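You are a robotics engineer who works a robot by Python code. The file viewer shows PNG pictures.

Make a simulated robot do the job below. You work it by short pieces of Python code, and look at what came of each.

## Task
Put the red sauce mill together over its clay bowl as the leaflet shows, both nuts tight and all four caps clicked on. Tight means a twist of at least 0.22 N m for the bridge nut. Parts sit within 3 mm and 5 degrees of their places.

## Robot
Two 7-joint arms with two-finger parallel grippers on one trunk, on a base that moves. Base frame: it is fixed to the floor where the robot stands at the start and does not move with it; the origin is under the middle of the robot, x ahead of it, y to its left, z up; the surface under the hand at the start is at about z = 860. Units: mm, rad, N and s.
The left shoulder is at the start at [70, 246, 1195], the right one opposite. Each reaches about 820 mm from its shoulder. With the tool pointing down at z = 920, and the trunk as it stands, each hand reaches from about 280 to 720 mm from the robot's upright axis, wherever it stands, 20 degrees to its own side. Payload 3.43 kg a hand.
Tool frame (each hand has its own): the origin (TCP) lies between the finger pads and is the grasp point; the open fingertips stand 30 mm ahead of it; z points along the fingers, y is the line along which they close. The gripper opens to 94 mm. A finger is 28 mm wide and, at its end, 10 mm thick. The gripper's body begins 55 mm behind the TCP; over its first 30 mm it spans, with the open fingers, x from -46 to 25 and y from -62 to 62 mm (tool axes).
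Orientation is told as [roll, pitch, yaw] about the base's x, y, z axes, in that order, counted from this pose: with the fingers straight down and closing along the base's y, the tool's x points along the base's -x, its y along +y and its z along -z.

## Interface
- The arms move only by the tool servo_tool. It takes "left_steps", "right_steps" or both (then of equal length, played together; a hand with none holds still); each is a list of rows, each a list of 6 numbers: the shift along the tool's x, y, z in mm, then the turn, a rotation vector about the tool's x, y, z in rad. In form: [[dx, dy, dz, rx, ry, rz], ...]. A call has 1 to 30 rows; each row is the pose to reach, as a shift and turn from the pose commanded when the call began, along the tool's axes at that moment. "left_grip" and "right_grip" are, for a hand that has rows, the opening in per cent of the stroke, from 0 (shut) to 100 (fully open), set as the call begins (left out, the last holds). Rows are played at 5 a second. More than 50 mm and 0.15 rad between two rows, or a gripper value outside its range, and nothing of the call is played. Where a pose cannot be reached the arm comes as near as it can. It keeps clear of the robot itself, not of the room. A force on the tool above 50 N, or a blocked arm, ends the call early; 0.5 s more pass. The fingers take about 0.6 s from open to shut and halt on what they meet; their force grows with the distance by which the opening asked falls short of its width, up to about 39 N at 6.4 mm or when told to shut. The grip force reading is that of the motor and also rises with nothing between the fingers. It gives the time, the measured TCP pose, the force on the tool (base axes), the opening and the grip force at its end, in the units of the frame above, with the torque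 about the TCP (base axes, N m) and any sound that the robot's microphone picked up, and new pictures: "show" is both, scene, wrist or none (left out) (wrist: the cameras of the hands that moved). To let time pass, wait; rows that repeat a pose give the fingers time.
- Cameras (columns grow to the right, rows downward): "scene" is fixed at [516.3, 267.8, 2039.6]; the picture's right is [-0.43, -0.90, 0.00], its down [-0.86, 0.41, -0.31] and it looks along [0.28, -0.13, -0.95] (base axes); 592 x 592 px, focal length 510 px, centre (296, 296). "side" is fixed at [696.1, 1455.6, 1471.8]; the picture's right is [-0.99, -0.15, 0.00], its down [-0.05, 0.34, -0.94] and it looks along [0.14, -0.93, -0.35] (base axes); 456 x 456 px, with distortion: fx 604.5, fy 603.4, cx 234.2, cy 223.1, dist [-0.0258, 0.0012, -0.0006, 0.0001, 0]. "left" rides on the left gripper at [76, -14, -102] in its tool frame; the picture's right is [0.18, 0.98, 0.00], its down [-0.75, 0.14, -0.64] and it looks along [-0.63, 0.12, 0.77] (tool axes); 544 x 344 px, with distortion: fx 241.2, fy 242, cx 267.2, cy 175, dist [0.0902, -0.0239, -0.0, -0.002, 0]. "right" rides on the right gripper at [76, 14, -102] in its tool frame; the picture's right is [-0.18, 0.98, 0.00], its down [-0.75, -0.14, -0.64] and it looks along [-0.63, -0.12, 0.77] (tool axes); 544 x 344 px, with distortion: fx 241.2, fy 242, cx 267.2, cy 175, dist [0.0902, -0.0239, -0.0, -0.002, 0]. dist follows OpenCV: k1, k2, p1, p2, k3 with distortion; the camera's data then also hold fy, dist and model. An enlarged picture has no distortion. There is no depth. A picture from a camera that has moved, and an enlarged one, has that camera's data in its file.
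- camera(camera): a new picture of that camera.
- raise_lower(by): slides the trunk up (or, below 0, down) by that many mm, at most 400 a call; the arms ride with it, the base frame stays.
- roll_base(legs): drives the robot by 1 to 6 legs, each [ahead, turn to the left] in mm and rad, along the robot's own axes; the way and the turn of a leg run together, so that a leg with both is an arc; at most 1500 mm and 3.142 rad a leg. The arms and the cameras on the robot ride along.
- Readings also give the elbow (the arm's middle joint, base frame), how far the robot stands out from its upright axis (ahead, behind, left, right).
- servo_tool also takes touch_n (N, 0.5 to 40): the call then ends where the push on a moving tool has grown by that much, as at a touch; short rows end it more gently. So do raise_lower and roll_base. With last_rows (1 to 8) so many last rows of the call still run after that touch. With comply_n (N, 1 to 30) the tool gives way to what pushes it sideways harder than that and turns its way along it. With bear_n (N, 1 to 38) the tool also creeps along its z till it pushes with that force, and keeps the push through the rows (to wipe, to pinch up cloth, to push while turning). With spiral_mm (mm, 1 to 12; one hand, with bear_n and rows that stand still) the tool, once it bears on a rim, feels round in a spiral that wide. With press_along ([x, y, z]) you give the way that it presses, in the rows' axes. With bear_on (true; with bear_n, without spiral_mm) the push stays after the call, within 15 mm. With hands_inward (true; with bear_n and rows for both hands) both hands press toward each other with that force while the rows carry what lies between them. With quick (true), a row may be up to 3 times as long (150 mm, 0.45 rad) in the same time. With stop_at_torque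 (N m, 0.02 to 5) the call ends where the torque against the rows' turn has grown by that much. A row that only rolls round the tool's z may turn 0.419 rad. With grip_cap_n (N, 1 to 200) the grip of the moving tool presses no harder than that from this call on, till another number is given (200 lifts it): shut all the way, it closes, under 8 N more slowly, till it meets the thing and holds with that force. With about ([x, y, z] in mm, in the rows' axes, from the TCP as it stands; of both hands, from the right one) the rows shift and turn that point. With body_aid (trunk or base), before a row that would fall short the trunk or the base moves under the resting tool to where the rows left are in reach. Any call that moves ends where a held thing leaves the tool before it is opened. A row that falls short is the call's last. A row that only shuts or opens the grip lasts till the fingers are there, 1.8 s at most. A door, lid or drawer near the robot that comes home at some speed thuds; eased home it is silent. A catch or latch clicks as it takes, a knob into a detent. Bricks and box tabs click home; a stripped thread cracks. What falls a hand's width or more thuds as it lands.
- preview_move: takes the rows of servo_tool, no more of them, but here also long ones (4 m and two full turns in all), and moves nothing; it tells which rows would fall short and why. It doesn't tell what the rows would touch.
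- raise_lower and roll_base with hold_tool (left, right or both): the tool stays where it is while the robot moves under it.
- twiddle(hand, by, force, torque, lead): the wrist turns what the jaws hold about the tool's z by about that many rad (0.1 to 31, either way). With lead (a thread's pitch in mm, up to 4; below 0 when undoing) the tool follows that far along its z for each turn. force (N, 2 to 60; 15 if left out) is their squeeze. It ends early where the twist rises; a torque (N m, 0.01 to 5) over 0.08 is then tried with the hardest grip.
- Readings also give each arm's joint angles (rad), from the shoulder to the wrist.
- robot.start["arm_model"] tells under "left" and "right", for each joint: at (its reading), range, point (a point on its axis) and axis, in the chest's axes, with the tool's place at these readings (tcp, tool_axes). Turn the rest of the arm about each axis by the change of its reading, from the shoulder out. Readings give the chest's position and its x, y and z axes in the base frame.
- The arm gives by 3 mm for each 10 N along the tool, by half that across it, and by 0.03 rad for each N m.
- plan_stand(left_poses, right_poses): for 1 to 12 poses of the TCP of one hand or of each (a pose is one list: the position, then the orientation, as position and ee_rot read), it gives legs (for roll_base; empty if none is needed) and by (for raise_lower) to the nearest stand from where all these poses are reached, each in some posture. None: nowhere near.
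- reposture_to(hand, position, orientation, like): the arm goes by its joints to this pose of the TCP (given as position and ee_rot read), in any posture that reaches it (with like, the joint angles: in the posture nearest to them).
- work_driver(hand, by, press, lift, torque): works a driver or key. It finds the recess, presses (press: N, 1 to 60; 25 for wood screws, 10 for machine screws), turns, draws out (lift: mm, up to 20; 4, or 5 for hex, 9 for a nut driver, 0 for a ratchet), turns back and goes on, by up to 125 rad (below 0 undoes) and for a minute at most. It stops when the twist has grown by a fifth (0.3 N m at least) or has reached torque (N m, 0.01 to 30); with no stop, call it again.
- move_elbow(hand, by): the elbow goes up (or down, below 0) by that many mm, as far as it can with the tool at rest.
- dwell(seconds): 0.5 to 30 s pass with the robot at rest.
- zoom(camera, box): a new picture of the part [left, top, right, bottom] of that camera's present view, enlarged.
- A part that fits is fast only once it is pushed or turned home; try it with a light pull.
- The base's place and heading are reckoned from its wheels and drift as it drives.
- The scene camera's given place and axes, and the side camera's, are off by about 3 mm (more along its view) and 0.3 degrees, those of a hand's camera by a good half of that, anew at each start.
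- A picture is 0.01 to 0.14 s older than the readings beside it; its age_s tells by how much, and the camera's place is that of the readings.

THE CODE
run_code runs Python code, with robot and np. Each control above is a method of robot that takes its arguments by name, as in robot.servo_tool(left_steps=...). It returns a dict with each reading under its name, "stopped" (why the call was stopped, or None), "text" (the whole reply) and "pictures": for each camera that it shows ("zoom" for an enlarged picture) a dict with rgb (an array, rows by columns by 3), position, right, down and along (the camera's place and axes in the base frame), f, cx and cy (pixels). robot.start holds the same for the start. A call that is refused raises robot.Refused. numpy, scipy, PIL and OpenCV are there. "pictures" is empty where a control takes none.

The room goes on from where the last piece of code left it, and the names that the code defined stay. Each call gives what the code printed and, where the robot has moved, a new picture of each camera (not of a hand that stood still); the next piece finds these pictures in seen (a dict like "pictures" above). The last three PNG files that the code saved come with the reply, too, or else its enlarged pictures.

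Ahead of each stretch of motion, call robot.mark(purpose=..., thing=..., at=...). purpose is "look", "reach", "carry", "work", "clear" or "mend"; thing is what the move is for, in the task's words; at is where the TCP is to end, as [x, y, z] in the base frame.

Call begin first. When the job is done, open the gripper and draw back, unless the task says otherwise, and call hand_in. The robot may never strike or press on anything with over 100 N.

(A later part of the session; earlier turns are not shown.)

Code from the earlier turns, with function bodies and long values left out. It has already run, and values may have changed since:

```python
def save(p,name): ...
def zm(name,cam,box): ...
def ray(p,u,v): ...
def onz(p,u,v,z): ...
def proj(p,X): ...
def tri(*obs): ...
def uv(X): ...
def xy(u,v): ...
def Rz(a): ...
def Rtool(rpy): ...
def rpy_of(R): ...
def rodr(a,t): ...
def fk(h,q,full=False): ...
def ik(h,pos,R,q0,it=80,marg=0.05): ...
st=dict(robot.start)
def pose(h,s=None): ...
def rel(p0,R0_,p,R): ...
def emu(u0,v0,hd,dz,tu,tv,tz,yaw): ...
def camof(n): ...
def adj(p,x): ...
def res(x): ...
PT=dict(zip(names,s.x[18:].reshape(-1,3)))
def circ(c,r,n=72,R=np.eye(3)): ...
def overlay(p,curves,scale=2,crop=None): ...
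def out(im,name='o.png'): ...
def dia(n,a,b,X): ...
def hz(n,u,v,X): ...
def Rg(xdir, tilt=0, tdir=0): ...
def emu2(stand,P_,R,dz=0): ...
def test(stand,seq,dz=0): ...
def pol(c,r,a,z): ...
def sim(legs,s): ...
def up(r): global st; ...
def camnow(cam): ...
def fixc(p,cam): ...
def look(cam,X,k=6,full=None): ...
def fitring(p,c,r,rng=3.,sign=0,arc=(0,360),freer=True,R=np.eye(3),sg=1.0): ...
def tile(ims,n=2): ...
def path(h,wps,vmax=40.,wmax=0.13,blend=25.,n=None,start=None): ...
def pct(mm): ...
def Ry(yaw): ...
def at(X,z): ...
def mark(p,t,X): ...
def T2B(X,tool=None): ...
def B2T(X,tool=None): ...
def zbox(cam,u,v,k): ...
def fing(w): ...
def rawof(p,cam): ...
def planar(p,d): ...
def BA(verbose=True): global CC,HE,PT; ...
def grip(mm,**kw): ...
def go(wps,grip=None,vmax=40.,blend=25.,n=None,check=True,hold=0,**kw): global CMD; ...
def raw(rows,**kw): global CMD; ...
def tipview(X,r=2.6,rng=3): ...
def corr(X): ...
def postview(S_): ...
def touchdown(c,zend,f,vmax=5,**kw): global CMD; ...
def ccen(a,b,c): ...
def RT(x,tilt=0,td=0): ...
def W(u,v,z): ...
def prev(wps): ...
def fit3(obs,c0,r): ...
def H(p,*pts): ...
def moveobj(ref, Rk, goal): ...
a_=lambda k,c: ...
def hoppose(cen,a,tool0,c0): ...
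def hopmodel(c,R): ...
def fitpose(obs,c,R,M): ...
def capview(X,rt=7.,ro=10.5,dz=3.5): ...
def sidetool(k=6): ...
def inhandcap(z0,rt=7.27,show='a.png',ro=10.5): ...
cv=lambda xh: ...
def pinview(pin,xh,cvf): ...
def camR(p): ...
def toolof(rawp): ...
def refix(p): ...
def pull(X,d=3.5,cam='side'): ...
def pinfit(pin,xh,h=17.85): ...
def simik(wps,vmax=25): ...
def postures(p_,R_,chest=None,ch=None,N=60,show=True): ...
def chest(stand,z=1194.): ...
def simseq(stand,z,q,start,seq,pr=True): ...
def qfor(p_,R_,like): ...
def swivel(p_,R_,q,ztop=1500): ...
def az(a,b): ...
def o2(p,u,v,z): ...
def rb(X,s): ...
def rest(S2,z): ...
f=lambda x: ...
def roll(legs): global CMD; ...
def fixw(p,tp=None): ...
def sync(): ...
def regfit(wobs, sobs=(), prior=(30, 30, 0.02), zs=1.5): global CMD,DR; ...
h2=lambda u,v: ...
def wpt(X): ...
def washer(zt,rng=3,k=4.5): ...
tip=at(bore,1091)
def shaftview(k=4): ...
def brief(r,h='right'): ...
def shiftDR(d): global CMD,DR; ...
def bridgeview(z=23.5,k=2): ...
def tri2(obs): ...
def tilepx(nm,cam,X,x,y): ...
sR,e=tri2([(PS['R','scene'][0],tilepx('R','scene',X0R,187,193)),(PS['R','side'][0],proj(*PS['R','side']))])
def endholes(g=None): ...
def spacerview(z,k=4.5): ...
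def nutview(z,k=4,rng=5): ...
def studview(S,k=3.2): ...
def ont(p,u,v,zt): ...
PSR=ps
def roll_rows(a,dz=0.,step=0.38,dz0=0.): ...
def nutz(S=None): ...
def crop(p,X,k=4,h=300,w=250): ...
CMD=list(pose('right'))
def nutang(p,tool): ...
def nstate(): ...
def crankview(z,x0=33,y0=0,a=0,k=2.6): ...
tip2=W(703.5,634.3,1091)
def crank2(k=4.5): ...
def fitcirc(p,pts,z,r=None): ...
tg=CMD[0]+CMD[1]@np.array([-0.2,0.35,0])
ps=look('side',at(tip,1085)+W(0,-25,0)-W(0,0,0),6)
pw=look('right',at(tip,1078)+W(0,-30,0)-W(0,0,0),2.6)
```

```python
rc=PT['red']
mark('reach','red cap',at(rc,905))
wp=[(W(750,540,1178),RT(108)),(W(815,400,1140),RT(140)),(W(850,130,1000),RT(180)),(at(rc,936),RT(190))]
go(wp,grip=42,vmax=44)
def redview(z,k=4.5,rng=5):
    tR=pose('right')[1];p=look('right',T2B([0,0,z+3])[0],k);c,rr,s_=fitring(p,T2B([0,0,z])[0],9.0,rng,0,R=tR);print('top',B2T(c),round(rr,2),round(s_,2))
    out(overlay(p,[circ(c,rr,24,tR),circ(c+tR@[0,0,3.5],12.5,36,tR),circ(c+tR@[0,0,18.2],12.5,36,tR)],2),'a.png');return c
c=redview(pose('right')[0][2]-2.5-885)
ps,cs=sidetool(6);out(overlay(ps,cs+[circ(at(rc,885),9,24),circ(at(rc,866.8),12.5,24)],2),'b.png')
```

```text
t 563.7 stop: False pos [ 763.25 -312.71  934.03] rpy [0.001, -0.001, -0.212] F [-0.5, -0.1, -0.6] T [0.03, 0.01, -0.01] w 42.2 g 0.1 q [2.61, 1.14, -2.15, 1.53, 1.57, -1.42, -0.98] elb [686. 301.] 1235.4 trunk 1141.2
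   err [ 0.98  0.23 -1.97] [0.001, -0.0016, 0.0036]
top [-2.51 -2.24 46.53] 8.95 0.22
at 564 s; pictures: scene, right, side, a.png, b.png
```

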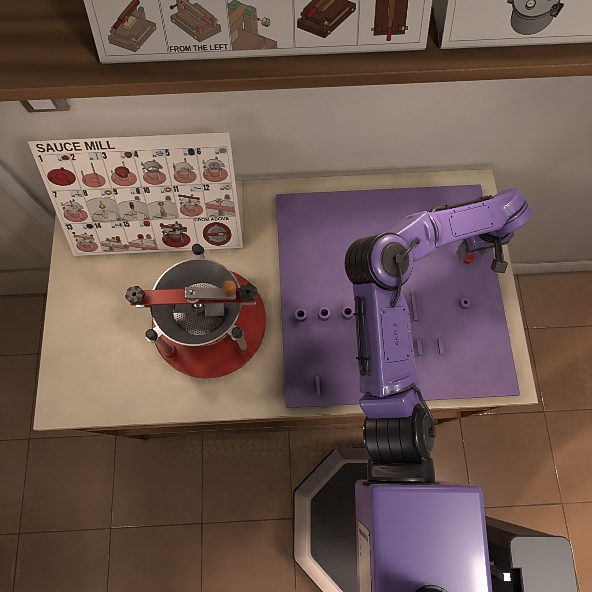

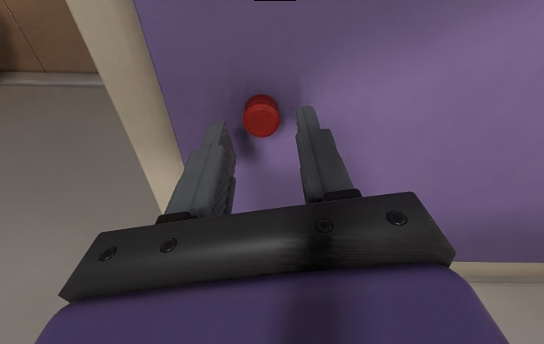

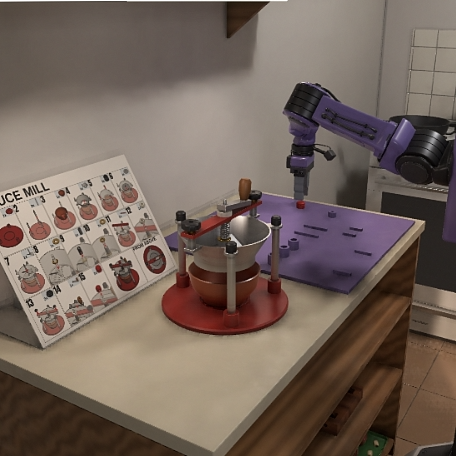

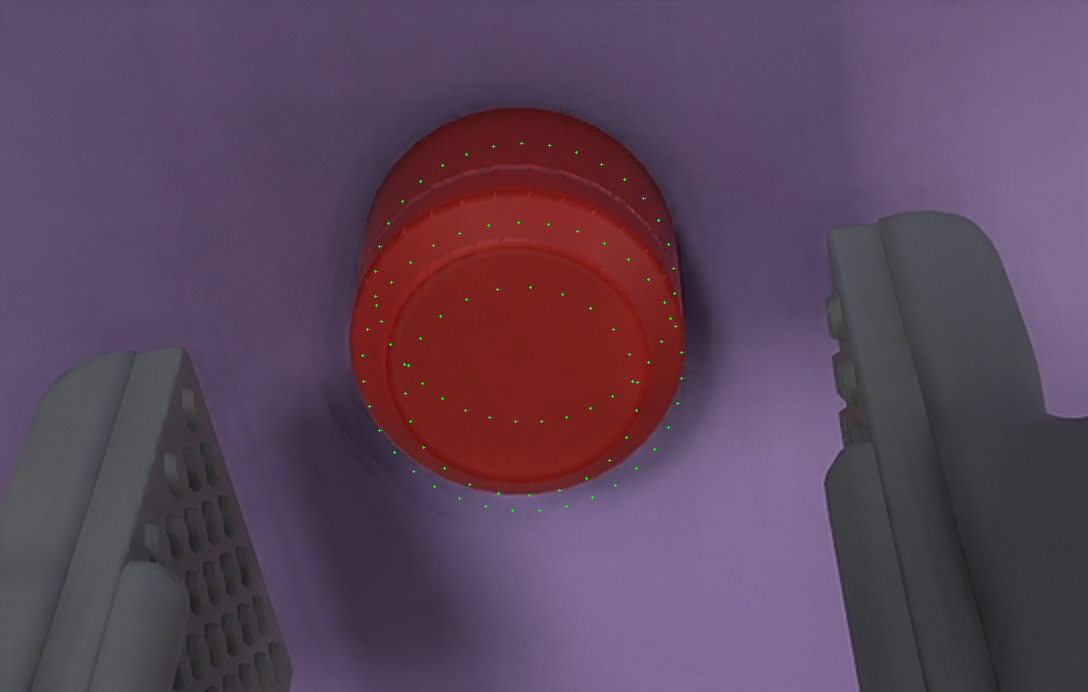

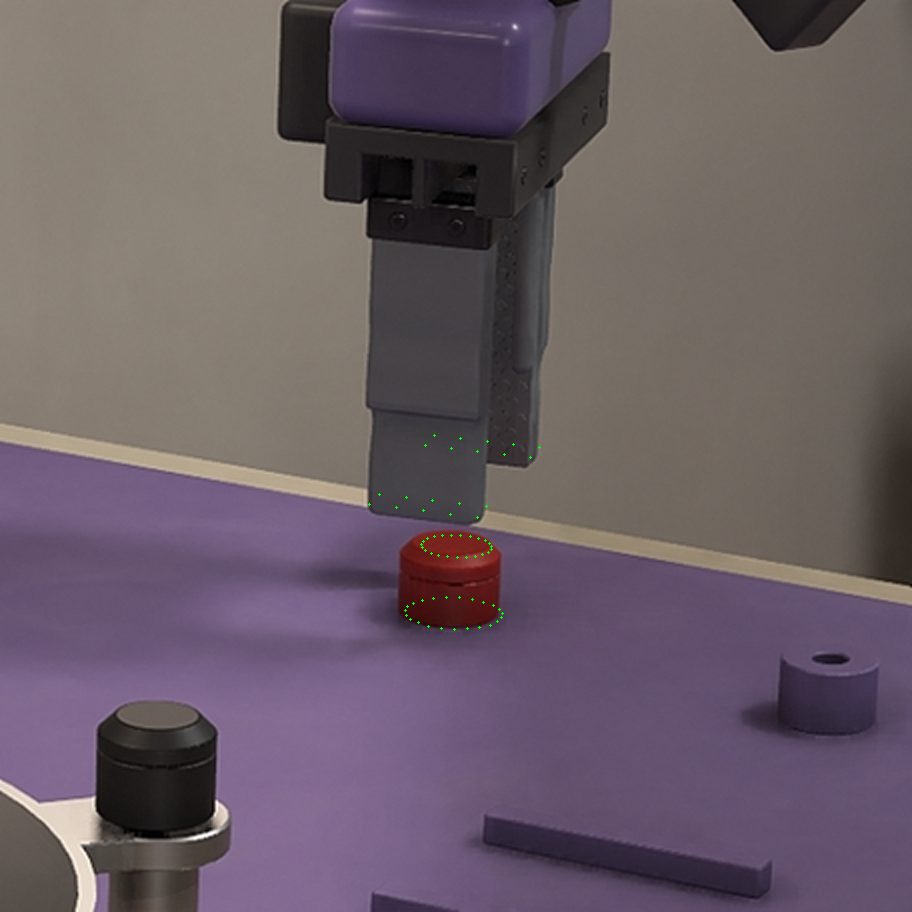

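```python
z=pose('right')[0][2]-2.0-885.3
pr=look('right',T2B([0,0,pose('right')[0][2]-2.5-885+3])[0],4.5)
f1_,e1=fitcirc(pr,[(387,362),(650,362),(518,248),(518,483)],z);f2_,e2=fitcirc(pr,[(350,340),(685,340),(518,494),(518,191)],z+3.3);f3_,e3=fitcirc(pr,[(518,107),(400,165),(640,168)],z+18.5,13)
print(z,f1_,e1,f2_,e2,f3_,e3)
e=(f1_[:2]+f2_[:2])/2
tg=CMD[0]+CMD[1]@np.array([e[0],e[1],0]);dz=z-17.0
go([(at(tg,CMD[0][2]-8),None),(at(tg,CMD[0][2]-dz),None)],vmax=12,blend=4)
def redview(z,k=4.5,rng=3):
    tR=pose('right')[1];p=look('right',T2B([0,0,z+3])[0],k)
    q=dict(p);im=p['rgb'].astype(float);q['rgb']=np.repeat((255*im[...,0]/(im.sum(2)+1))[...,None],3,2)
    c,rr,s_=fitring(q,T2B([0,0,z+3.3])[0],13.0,rng,-1,R=tR,arc=(115,245),freer=False);print('rim',B2T(c),round(rr,2),round(s_,2))
    out(overlay(p,[circ(c-tR@[0,0,3.3],10,24,tR),circ(c,13,36,tR),circ(c+tR@[0,0,15.2],13,36,tR)],2),'a.png');return c
c=redview(17.0)
ps,cs=sidetool(6);out(overlay(ps,cs,2),'b.png')
```

```text
46.72607403493396 [-0.49 -2.02 10.  ] [ 0.06  0.06 -0.06 -0.05] [-0.48 -2.15 12.95] [ 0.04  0.04 -0.04 -0.04] [-0.49 -2.2  13.  ] [ 0.27 -0.21 -0.2 ]
t 565.1 stop: False pos [ 761.54 -316.44  905.18] rpy [-0.0, -0.002, -0.214] F [0.8, 0.3, -0.2] T [-0.01, -0.02, -0.02] w 42.2 g 0.1 q [2.62, 1.19, -2.12, 1.52, 1.57, -1.36, -1.01] elb [690. 295.] 1222.4 trunk 1141.2
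   err [-0.75 -1.36 -1.09] [-0.0006, -0.0018, 0.0021]
rim [-0.4   1.21 20.3 ] 13.0 0.8
at 565 s; pictures: scene, right, side, a.png, b.png
```

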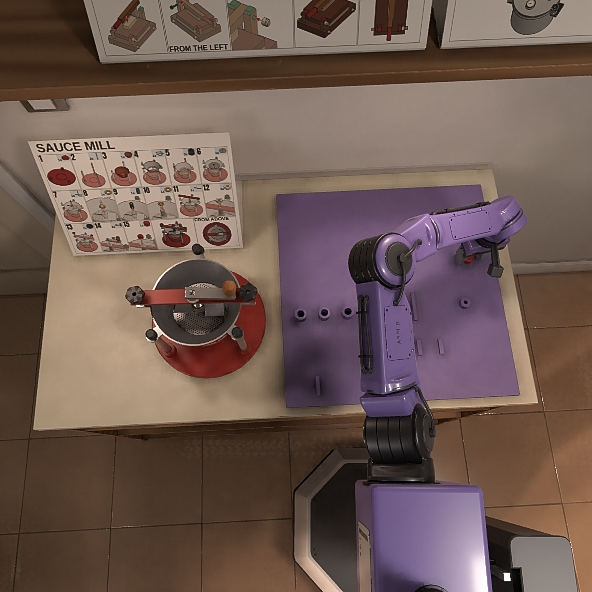

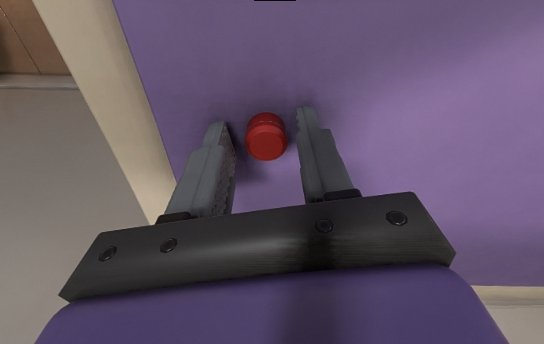

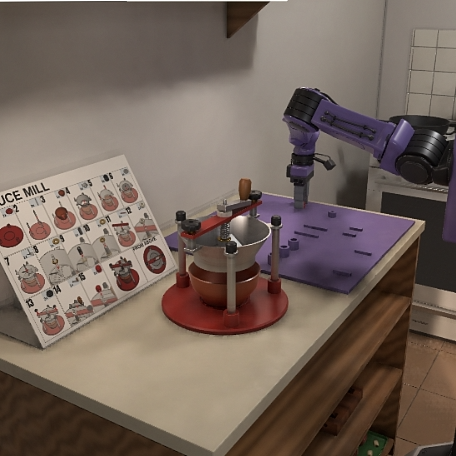

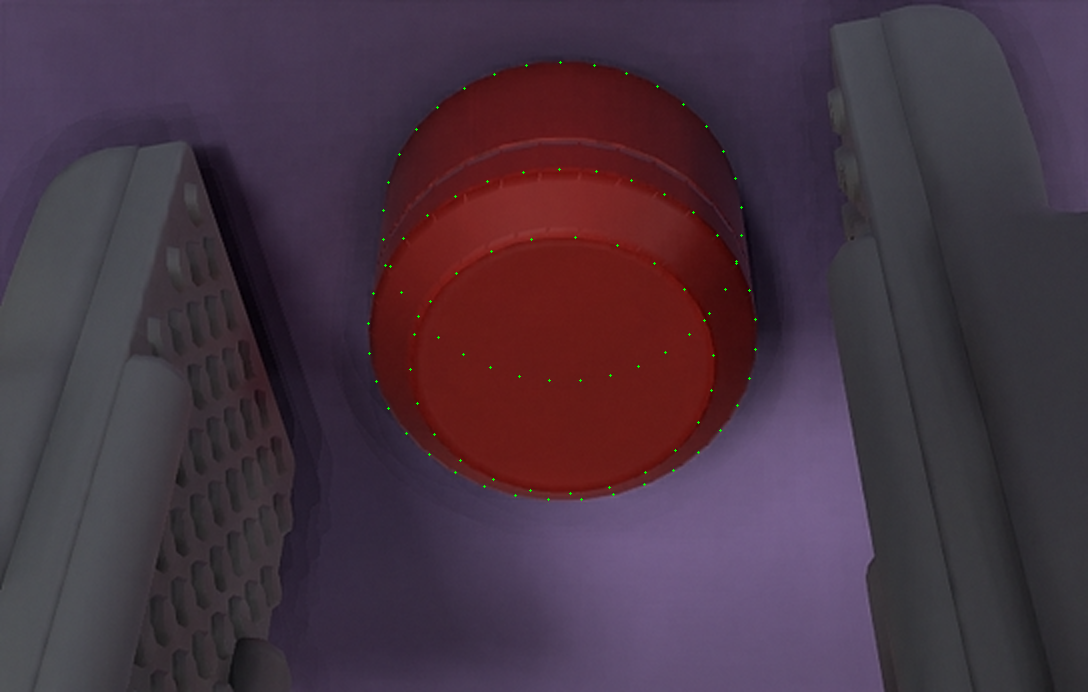

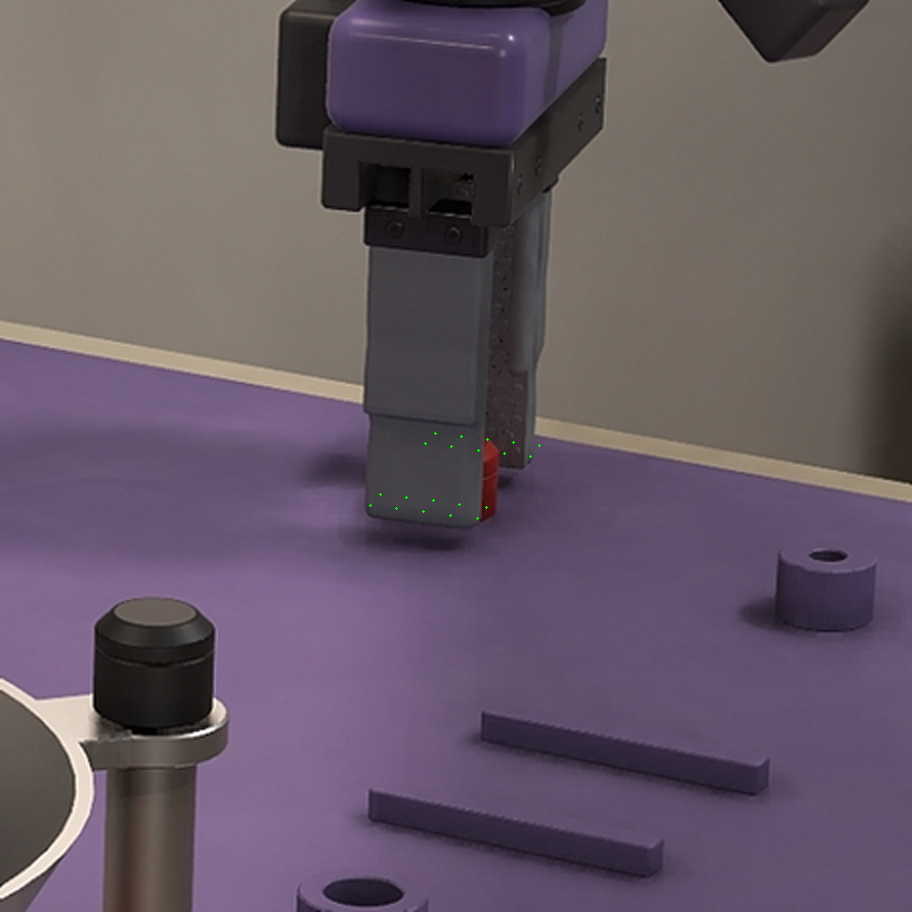

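```python
raw([[-0.3,0.9,0,0,0,0]]*4,right_grip=0,grip_cap_n=200)
c=redview(17.0);CX=B2T(c)
assert st['right_width']>22
mark('carry','red cap',at(tip2,1115))
go([(at(CMD[0],950),None),(W(850,140,1040),RT(197)),(W(810,400,1165),RT(207)),(W(745,570,1190),RT(212)),(at(tip2,1165),RT(214))],vmax=44)
c=redview(17.0)
pw,ps=shaftview()
```

```text
t 566.3 stop: False pos [ 762.91 -314.25  902.87] rpy [0.001, -0.002, -0.214] F [0.4, -0.3, -0.2] T [-0.01, -0.04, 0.01] w 24.8 g 39.3 q [2.62, 1.19, -2.11, 1.52, 1.57, -1.35, -1.01] elb [690. 295.] 1222.4 trunk 1141.2
rim [-0.85 -0.18 20.3 ] 13.0 0.58
t 570.9 stop: False pos [ 888.72  319.17 1164.25] rpy [0.0, 0.002, 0.204] F [-0.4, 0.0, -0.8] T [-0.03, -0.01, 0.07] w 24.8 g 38.9 q [2.26, -0.2, -1.34, 1.42, 1.55, -1.97, 0.41] elb [396. 506.] 1319.2 trunk 1141.9
   err [-3.18  0.16 -0.75] [-0.0002, 0.0025, 0.0005]
rim [-0.65  0.8  20.3 ] 13.0 0.4
at 571 s; pictures: scene, right, side, a.png, c.png
```

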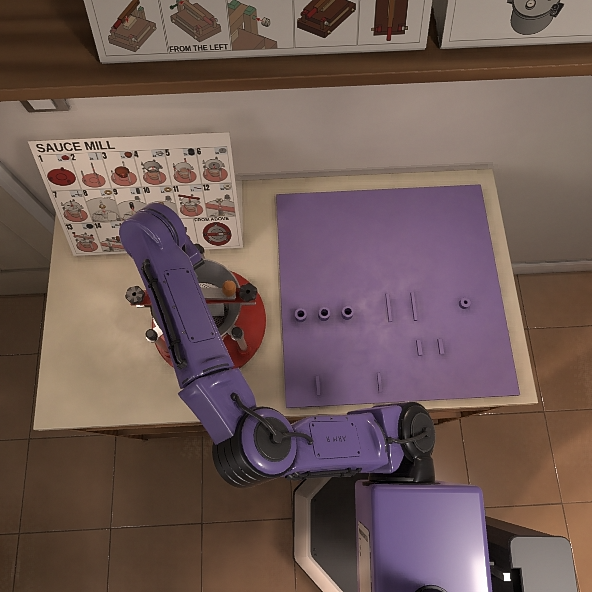

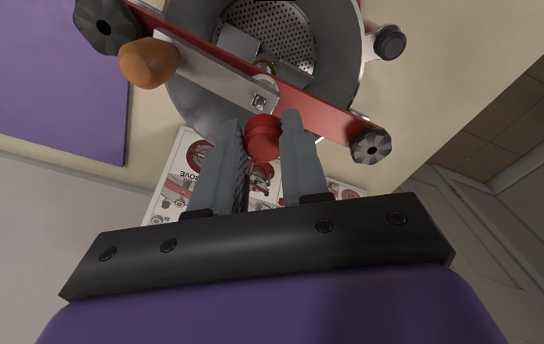

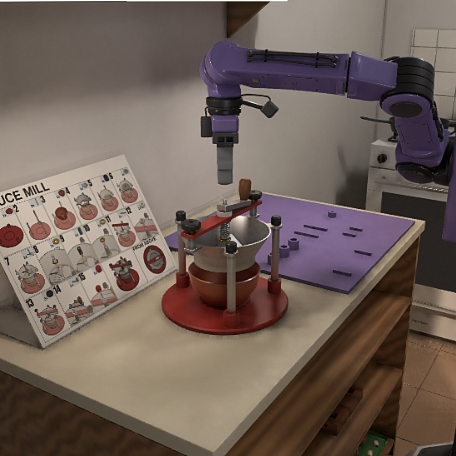

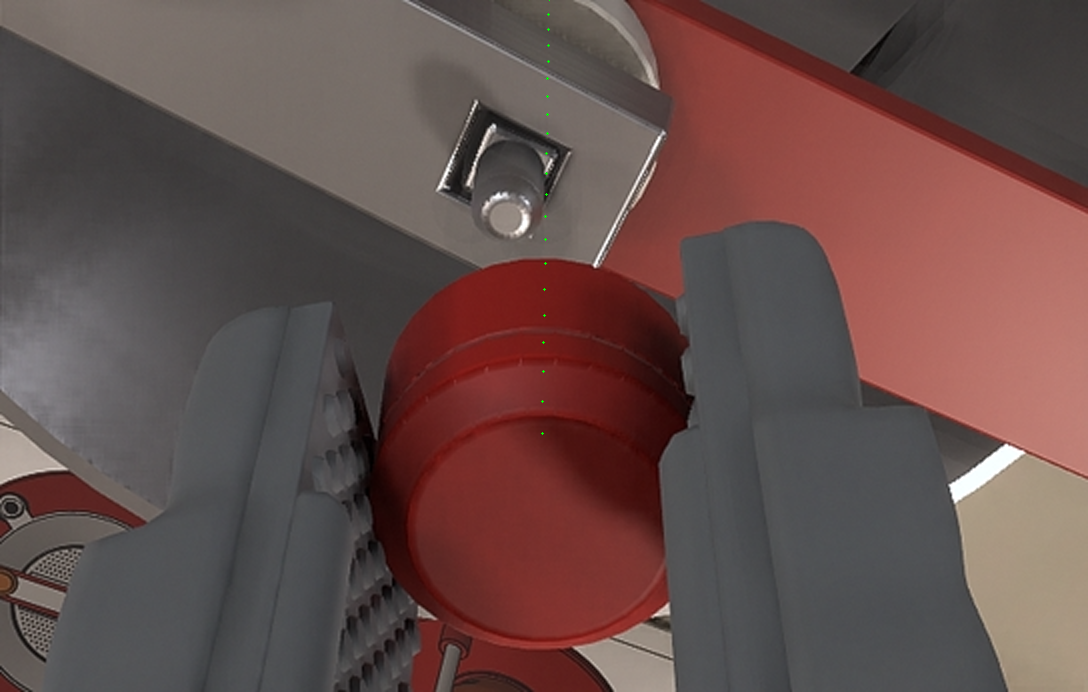

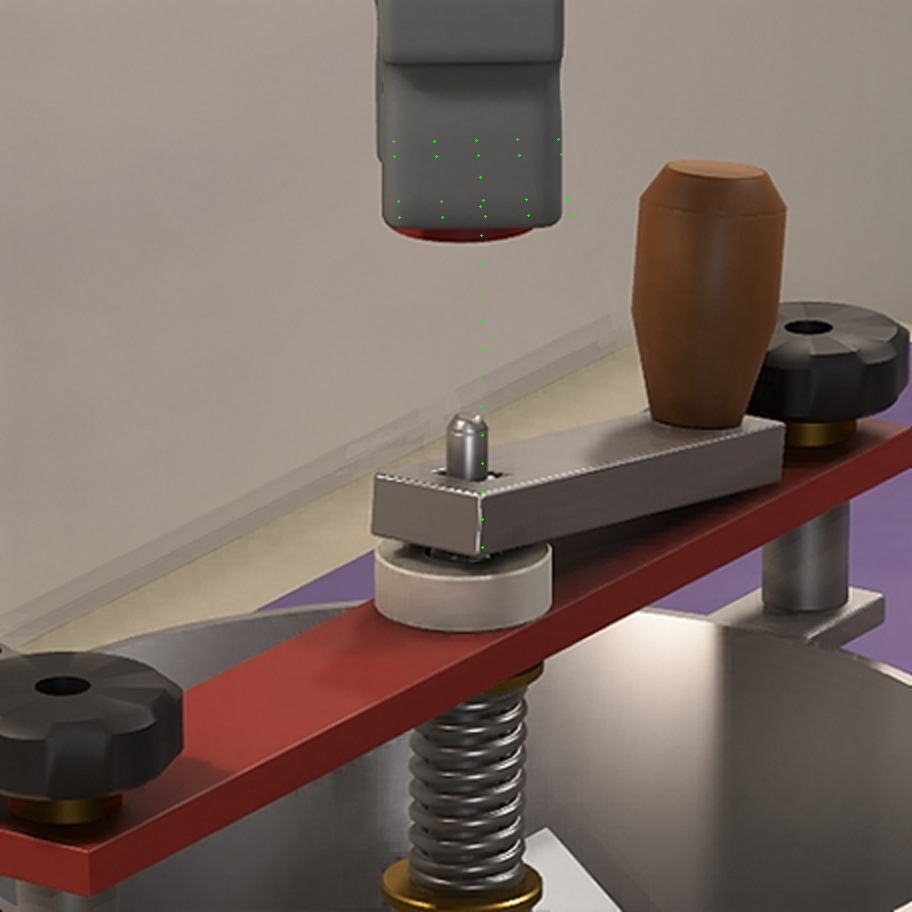

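```python
zt=pose('right')[0][2]-1.6-1091
s_t=ont(pw,506,217,zt);k1=ont(pw,665,131,zt+8.5);print(s_t,k1-s_t);DK=k1-s_t
spf,_=fitcirc(pw,[(600,0),(630,22),(650,55),(657,85)],zt+24,15);print(spf)
tg=CMD[0]+CMD[1]@np.array([0.3,s_t[1]+0.1,0])
go([(at(tg,CMD[0][2]-12),None),(at(tg,1133),None)],vmax=14,blend=5)
pw,ps=shaftview(3.2)
```

```text
[-0.1  -3.88 71.65] [ 2.02 16.09  8.5 ]
[11.55 23.47 15.  ]
t 572.2 stop: False pos [ 892.21  315.25 1131.22] rpy [-0.0, 0.003, 0.201] F [0.3, 0.3, 0.7] T [0.0, 0.02, 0.0] w 24.8 g 38.6 q [2.22, -0.21, -1.33, 1.49, 1.54, -1.89, 0.32] elb [389. 511.] 1312.1 trunk 1141.9
   err [-0.16  0.01 -1.78] [-0.0008, 0.0028, -0.0018]
at 572 s; pictures: scene, right, side, a.png, c.png
```

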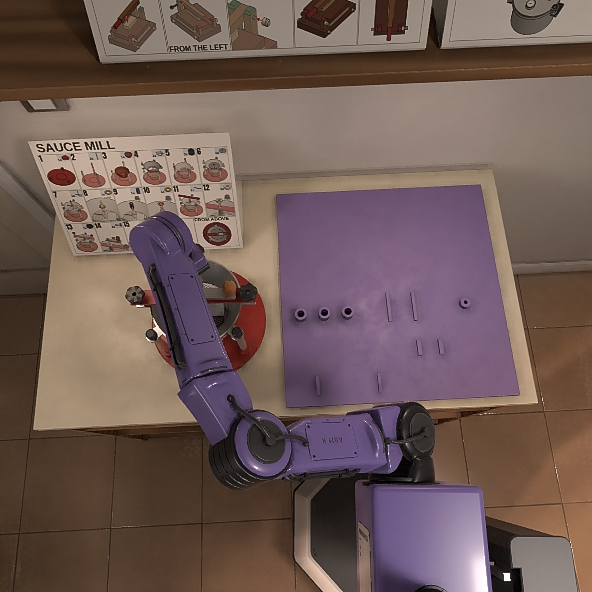

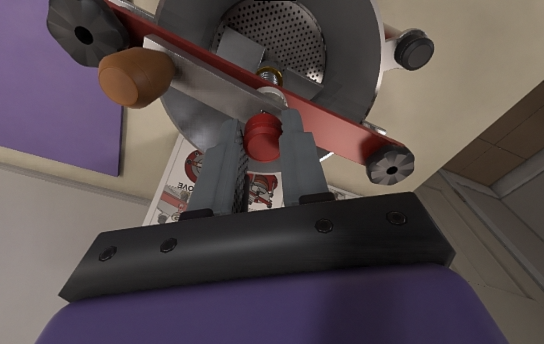

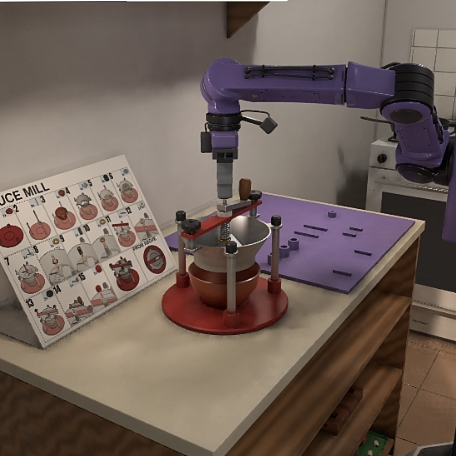

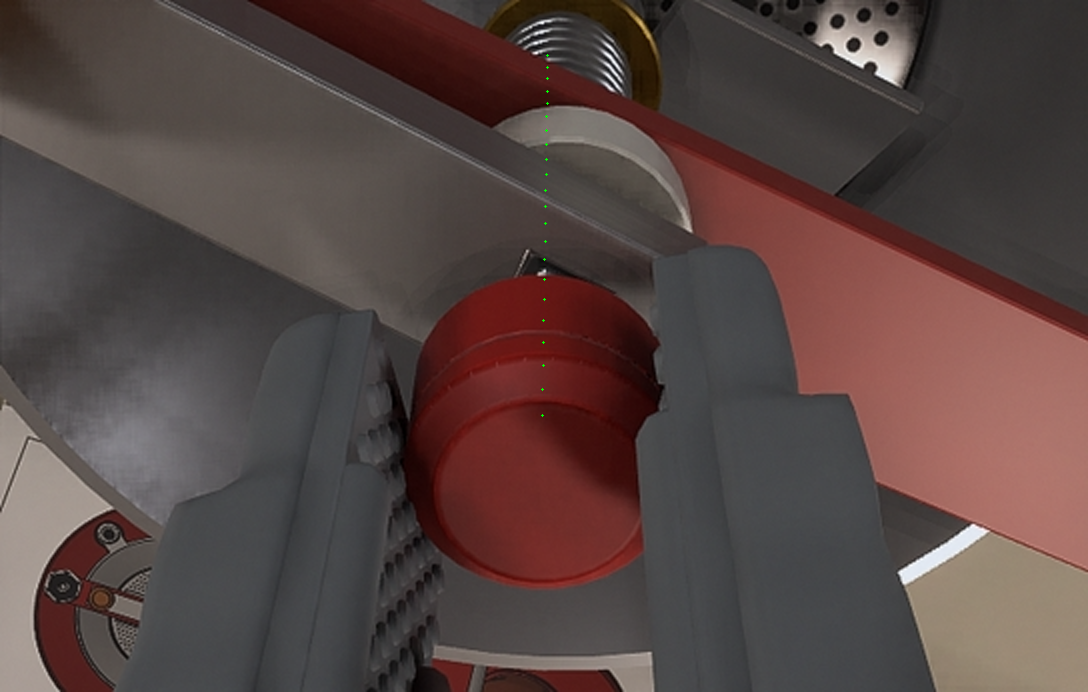

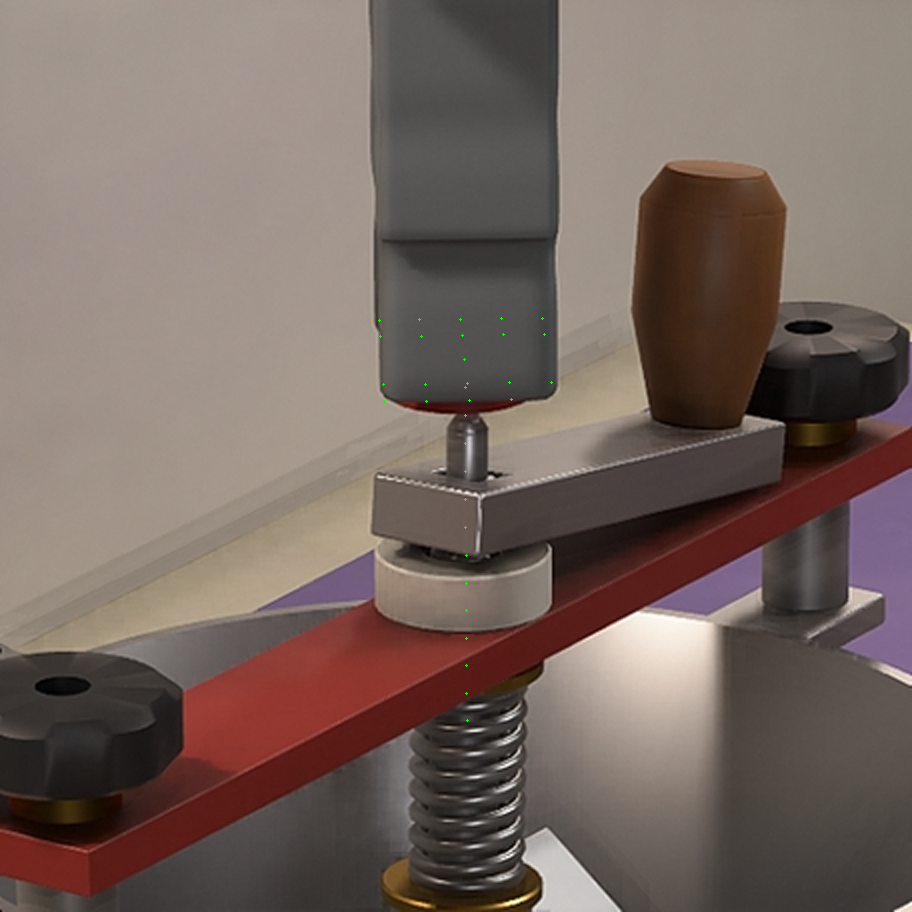

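```python
p4=look('right',T2B([0,0,45])[0],4)
off=ont(p4,476,100,71.65+10.2)-ont(p4,506,217,71.65);print(off)
print('pin from corner',ont(pw,527,250,41.6+10.2)-off)
print('spacer',fitcirc(pw,[(528,147),(570,142),(620,157),(660,186),(686,226)],41.6+24,15))
print('cap',fitcirc(p4,[(407,530),(540,416),(540,640),(450,440),(630,440)],17.0),fitcirc(p4,[(540,259),(430,298),(650,295),(390,360)],35.5,13))
```

```text
[ 7.87 -1.54 10.2 ]
pin from corner [-0.43  1.24 41.6 ]
spacer (array([18.95, 18.1 , 15.  ]), array([ 3.3 , -0.91, -3.36, -1.47,  3.33]))
cap (array([-0.72, -0.09, 10.  ]), array([-0.03, -0.22, -0.01,  0.16,  0.11])) (array([-0.77, -0.1 , 13.  ]), array([-0.05,  0.07,  0.02, -0.04]))
at 572 s; pictures: 1259_zoom.png
```

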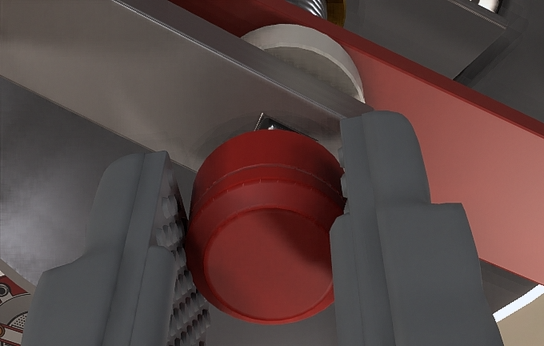

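```python
mark('work','red cap',at(tip2,1115))
tg=CMD[0]+CMD[1]@np.array([0.6,1.3,0])
r=touchdown(tg,1110,9,vmax=3.5)
pw,ps=shaftview(3.2)
```

```text
t 574.4 stop: True pos [ 890.71  315.56 1118.16] rpy [0.003, 0.003, 0.204] F [-1.1, 0.2, -0.6] T [0.07, 0.0, 0.04] w 24.8 g 38.9 q [2.19, -0.22, -1.33, 1.51, 1.56, -1.87, 0.3] elb [387. 517.] 1302.2 trunk 1141.7
   > heard: snap
   > stopped in row 9 (right hand): the force on the tool changed by as much as was asked; the commanded pose now lies on the row's line, as far along as the tool got
   (cmd rebased)
at 574 s; pictures: scene, right, side, a.png, c.png
```

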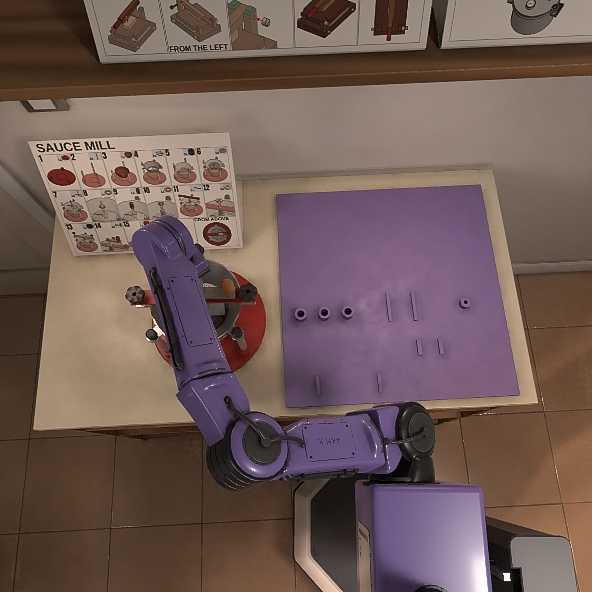

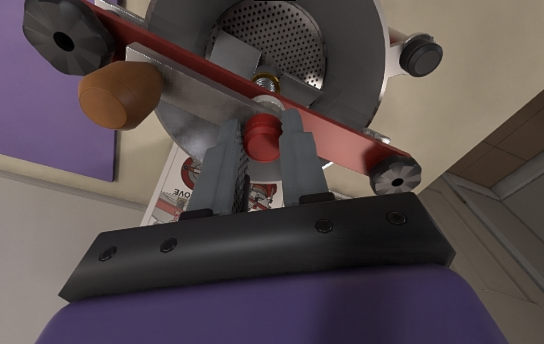

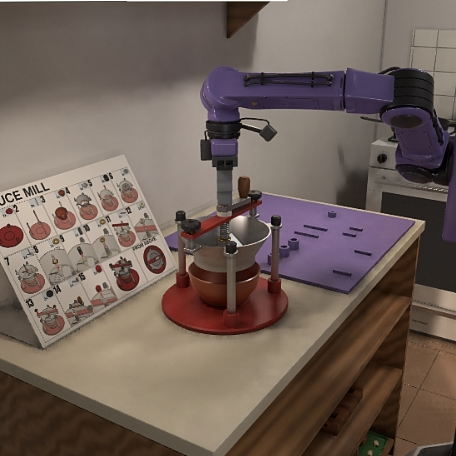

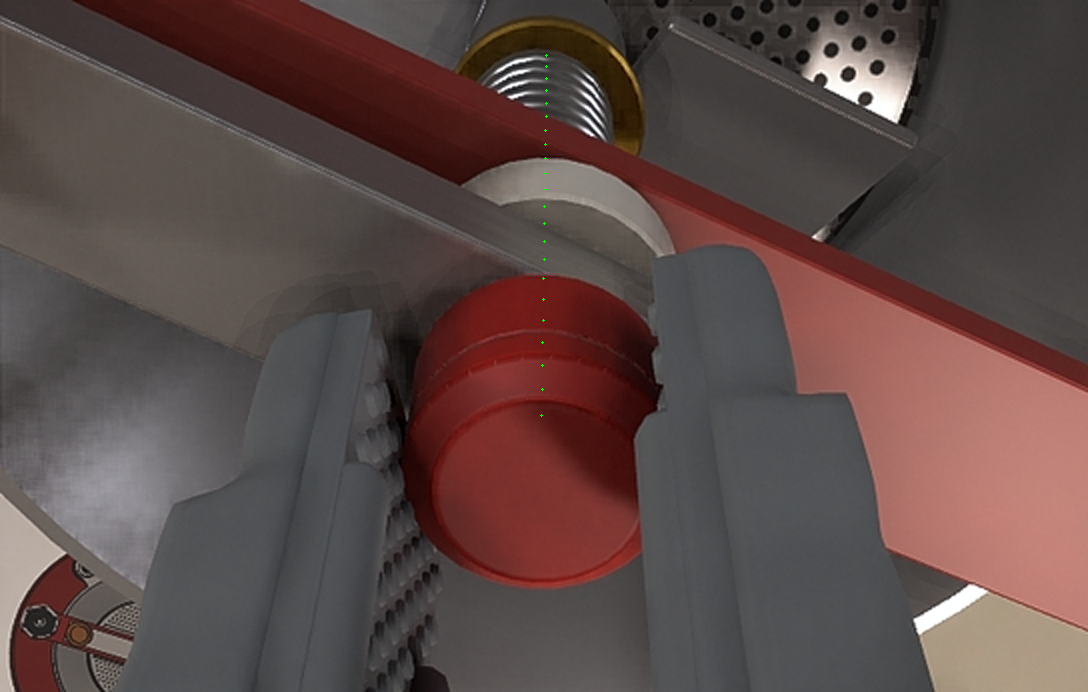

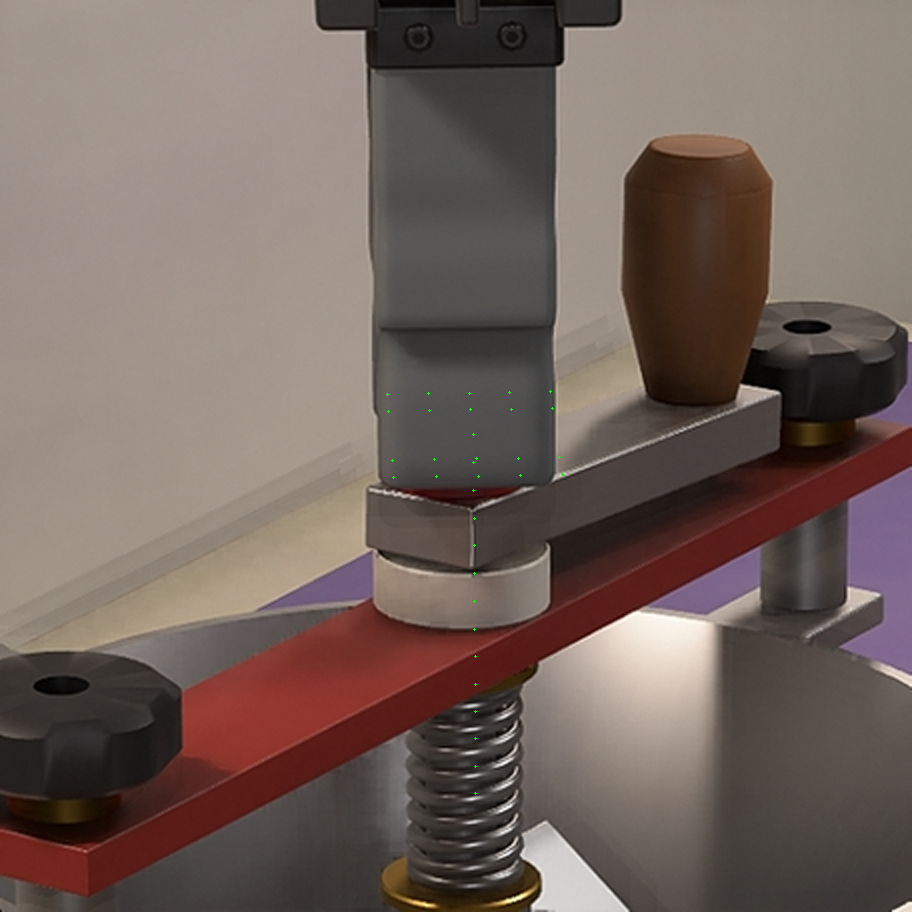

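```python
a,b=pull(at(tip2,1055),d=3.0)
out(tile([overlay(a,[],2)[150:,250:760],overlay(b,[],2)[150:,250:760]]),'a.png')
```

```text
t 575.3 stop: False pos [ 889.96  315.18 1118.31] rpy [-0.002, 0.001, 0.203] F [-0.9, 0.5, -4.8] T [0.0, 0.05, -0.01] w 24.8 g 39.1 q [2.19, -0.22, -1.34, 1.52, 1.56, -1.86, 0.3] elb [388. 515.] 1302.3 trunk 1140.5
at 575 s; pictures: scene, side, a.png
```

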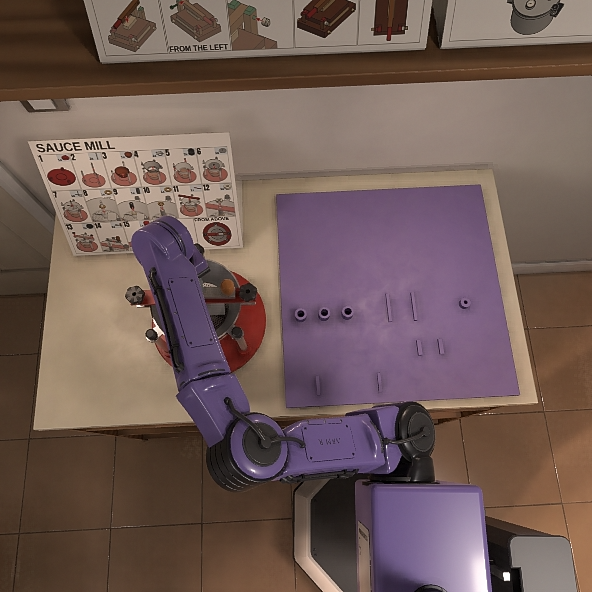

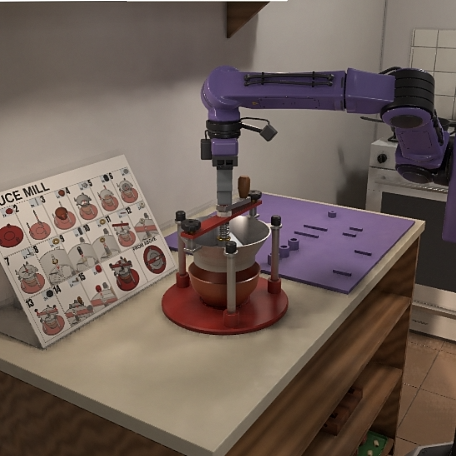

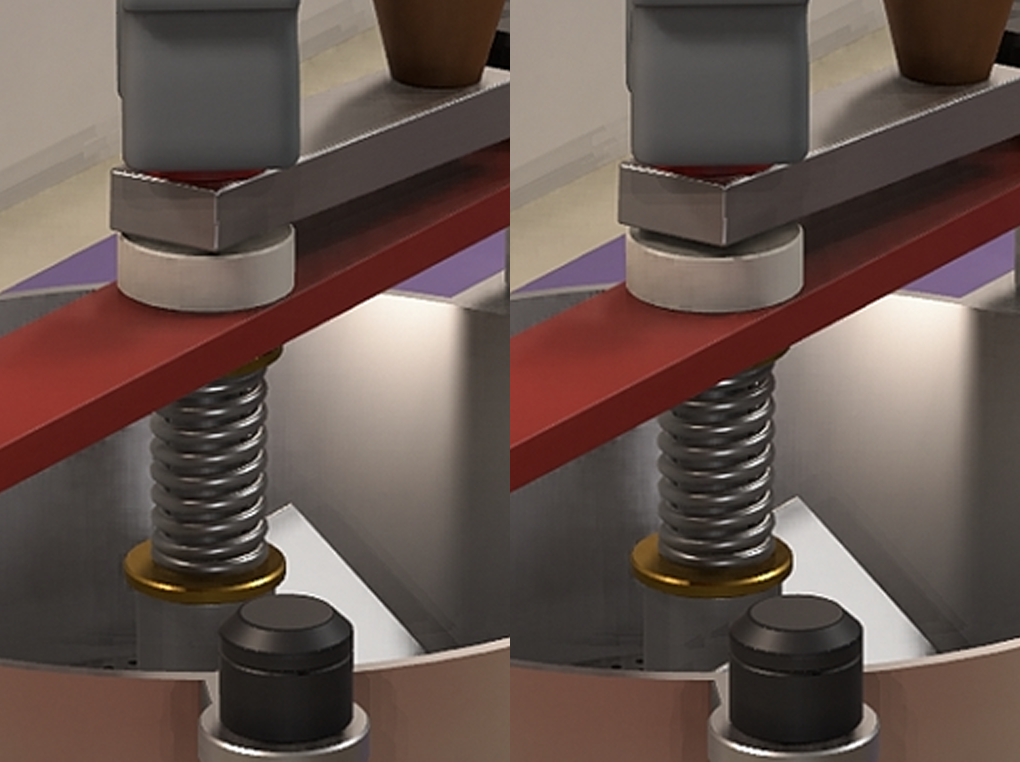

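```python
raw([[0,0,1.6,0,0,0],[0,0,3.2,0,0,0]])
mark('clear','red cap',at(CMD[0],1180))
grip(46)
go([(at(CMD[0],1180),None)],vmax=32)
ps=look('side',at(tip,1085)+W(0,-25,0)-W(0,0,0),6);out(overlay(ps,[],2),'c.png');psf=ps
pw=look('right',at(tip,1078)+W(0,-30,0)-W(0,0,0),2.0);out(overlay(pw,[],2),'a.png');pwf=pw
```

```text
t 576.0 stop: False pos [ 892.29  315.1  1117.14] rpy [-0.002, -0.004, 0.204] F [-0.9, -0.5, -1.4] T [0.03, 0.08, -0.01] w 24.8 g 38.4 q [2.19, -0.22, -1.34, 1.52, 1.56, -1.85, 0.29] elb [386. 517.] 1302.9 trunk 1143.0
t 576.6 stop: False pos [ 892.52  315.19 1116.89] rpy [-0.002, -0.003, 0.204] F [-0.4, 0.3, -0.1] T [0.02, 0.04, 0.0] w 45.7 g 0.0 q [2.19, -0.22, -1.33, 1.52, 1.56, -1.85, 0.29] elb [386. 513.] 1303.6 trunk 1143.0
t 577.9 stop: False pos [ 889.38  315.43 1178.48] rpy [-0.001, -0.002, 0.203] F [0.4, 0.7, 0.0] T [0.01, 0.02, -0.02] w 45.7 g 0.0 q [2.29, -0.19, -1.34, 1.4, 1.53, -2.0, 0.43] elb [396. 498.] 1327.4 trunk 1143.3
   err [-2.14 -0.96 -1.52] [-0.0001, -0.0018, -0.0]
at 578 s; pictures: scene, right, side, c.png, a.png
```

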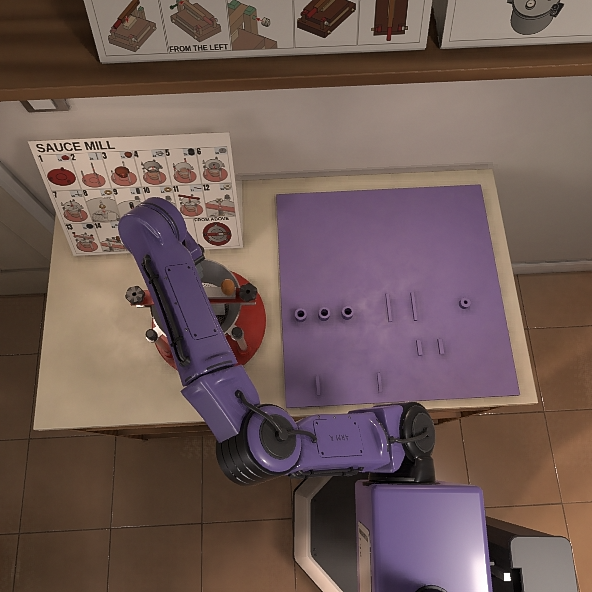

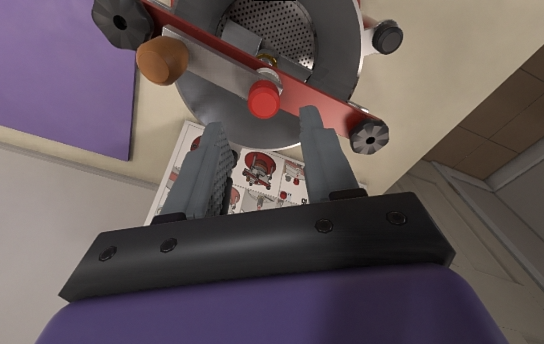

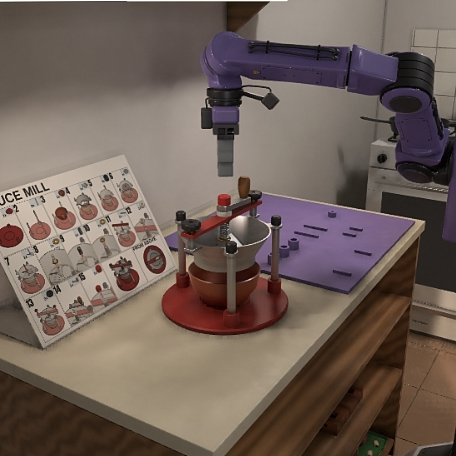

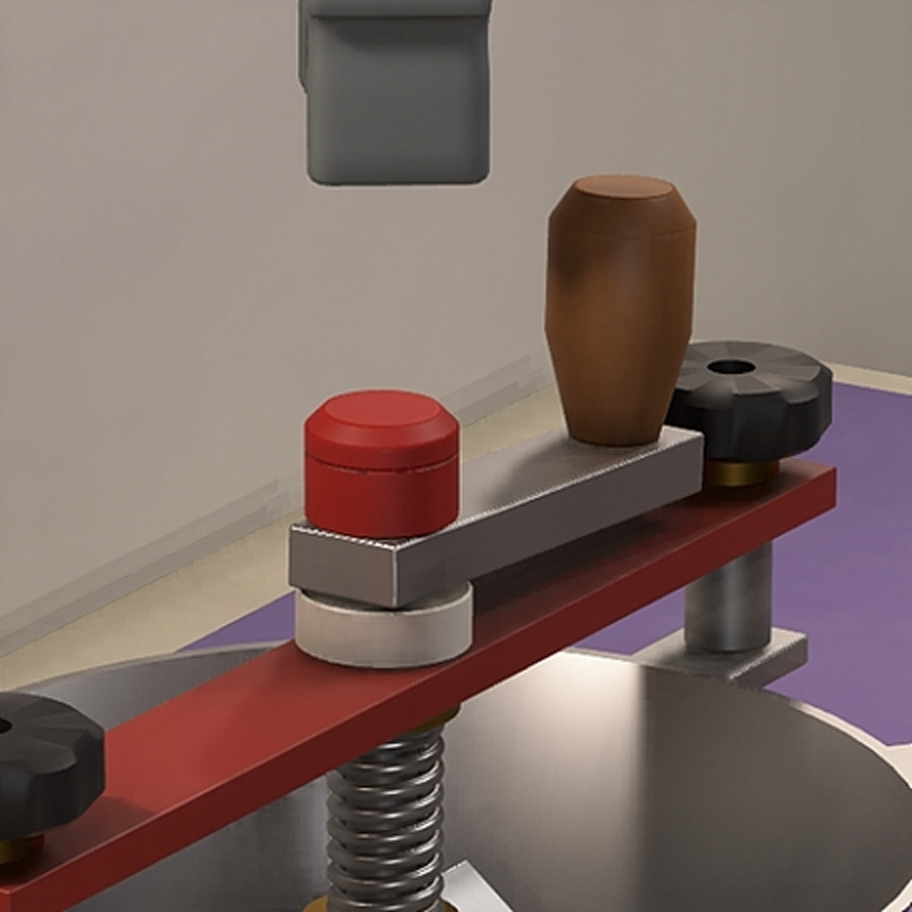

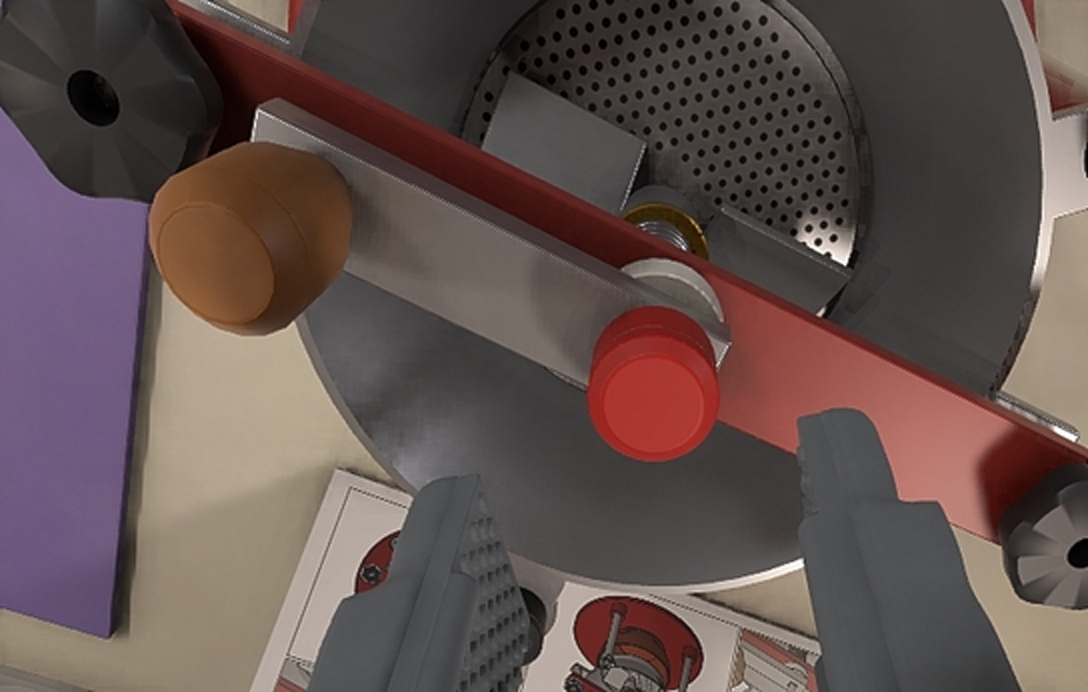

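```python
c3=look('side',at(tip2,1055),6)
out(tile([overlay(x,[],2)[150:,250:760] for x in(a,b,c3)],3),'a.png')
ps=look('side',at(tip,1065),5);out(overlay(ps,[],2),'b.png')
ps=look('side',at(sR,1065),6);out(tile([overlay(PSR,[],2)[400:,:500],overlay(ps,[],2)[400:,:500]]),'c.png')
```

```text
at 578 s; pictures: a.png, b.png, c.png
```

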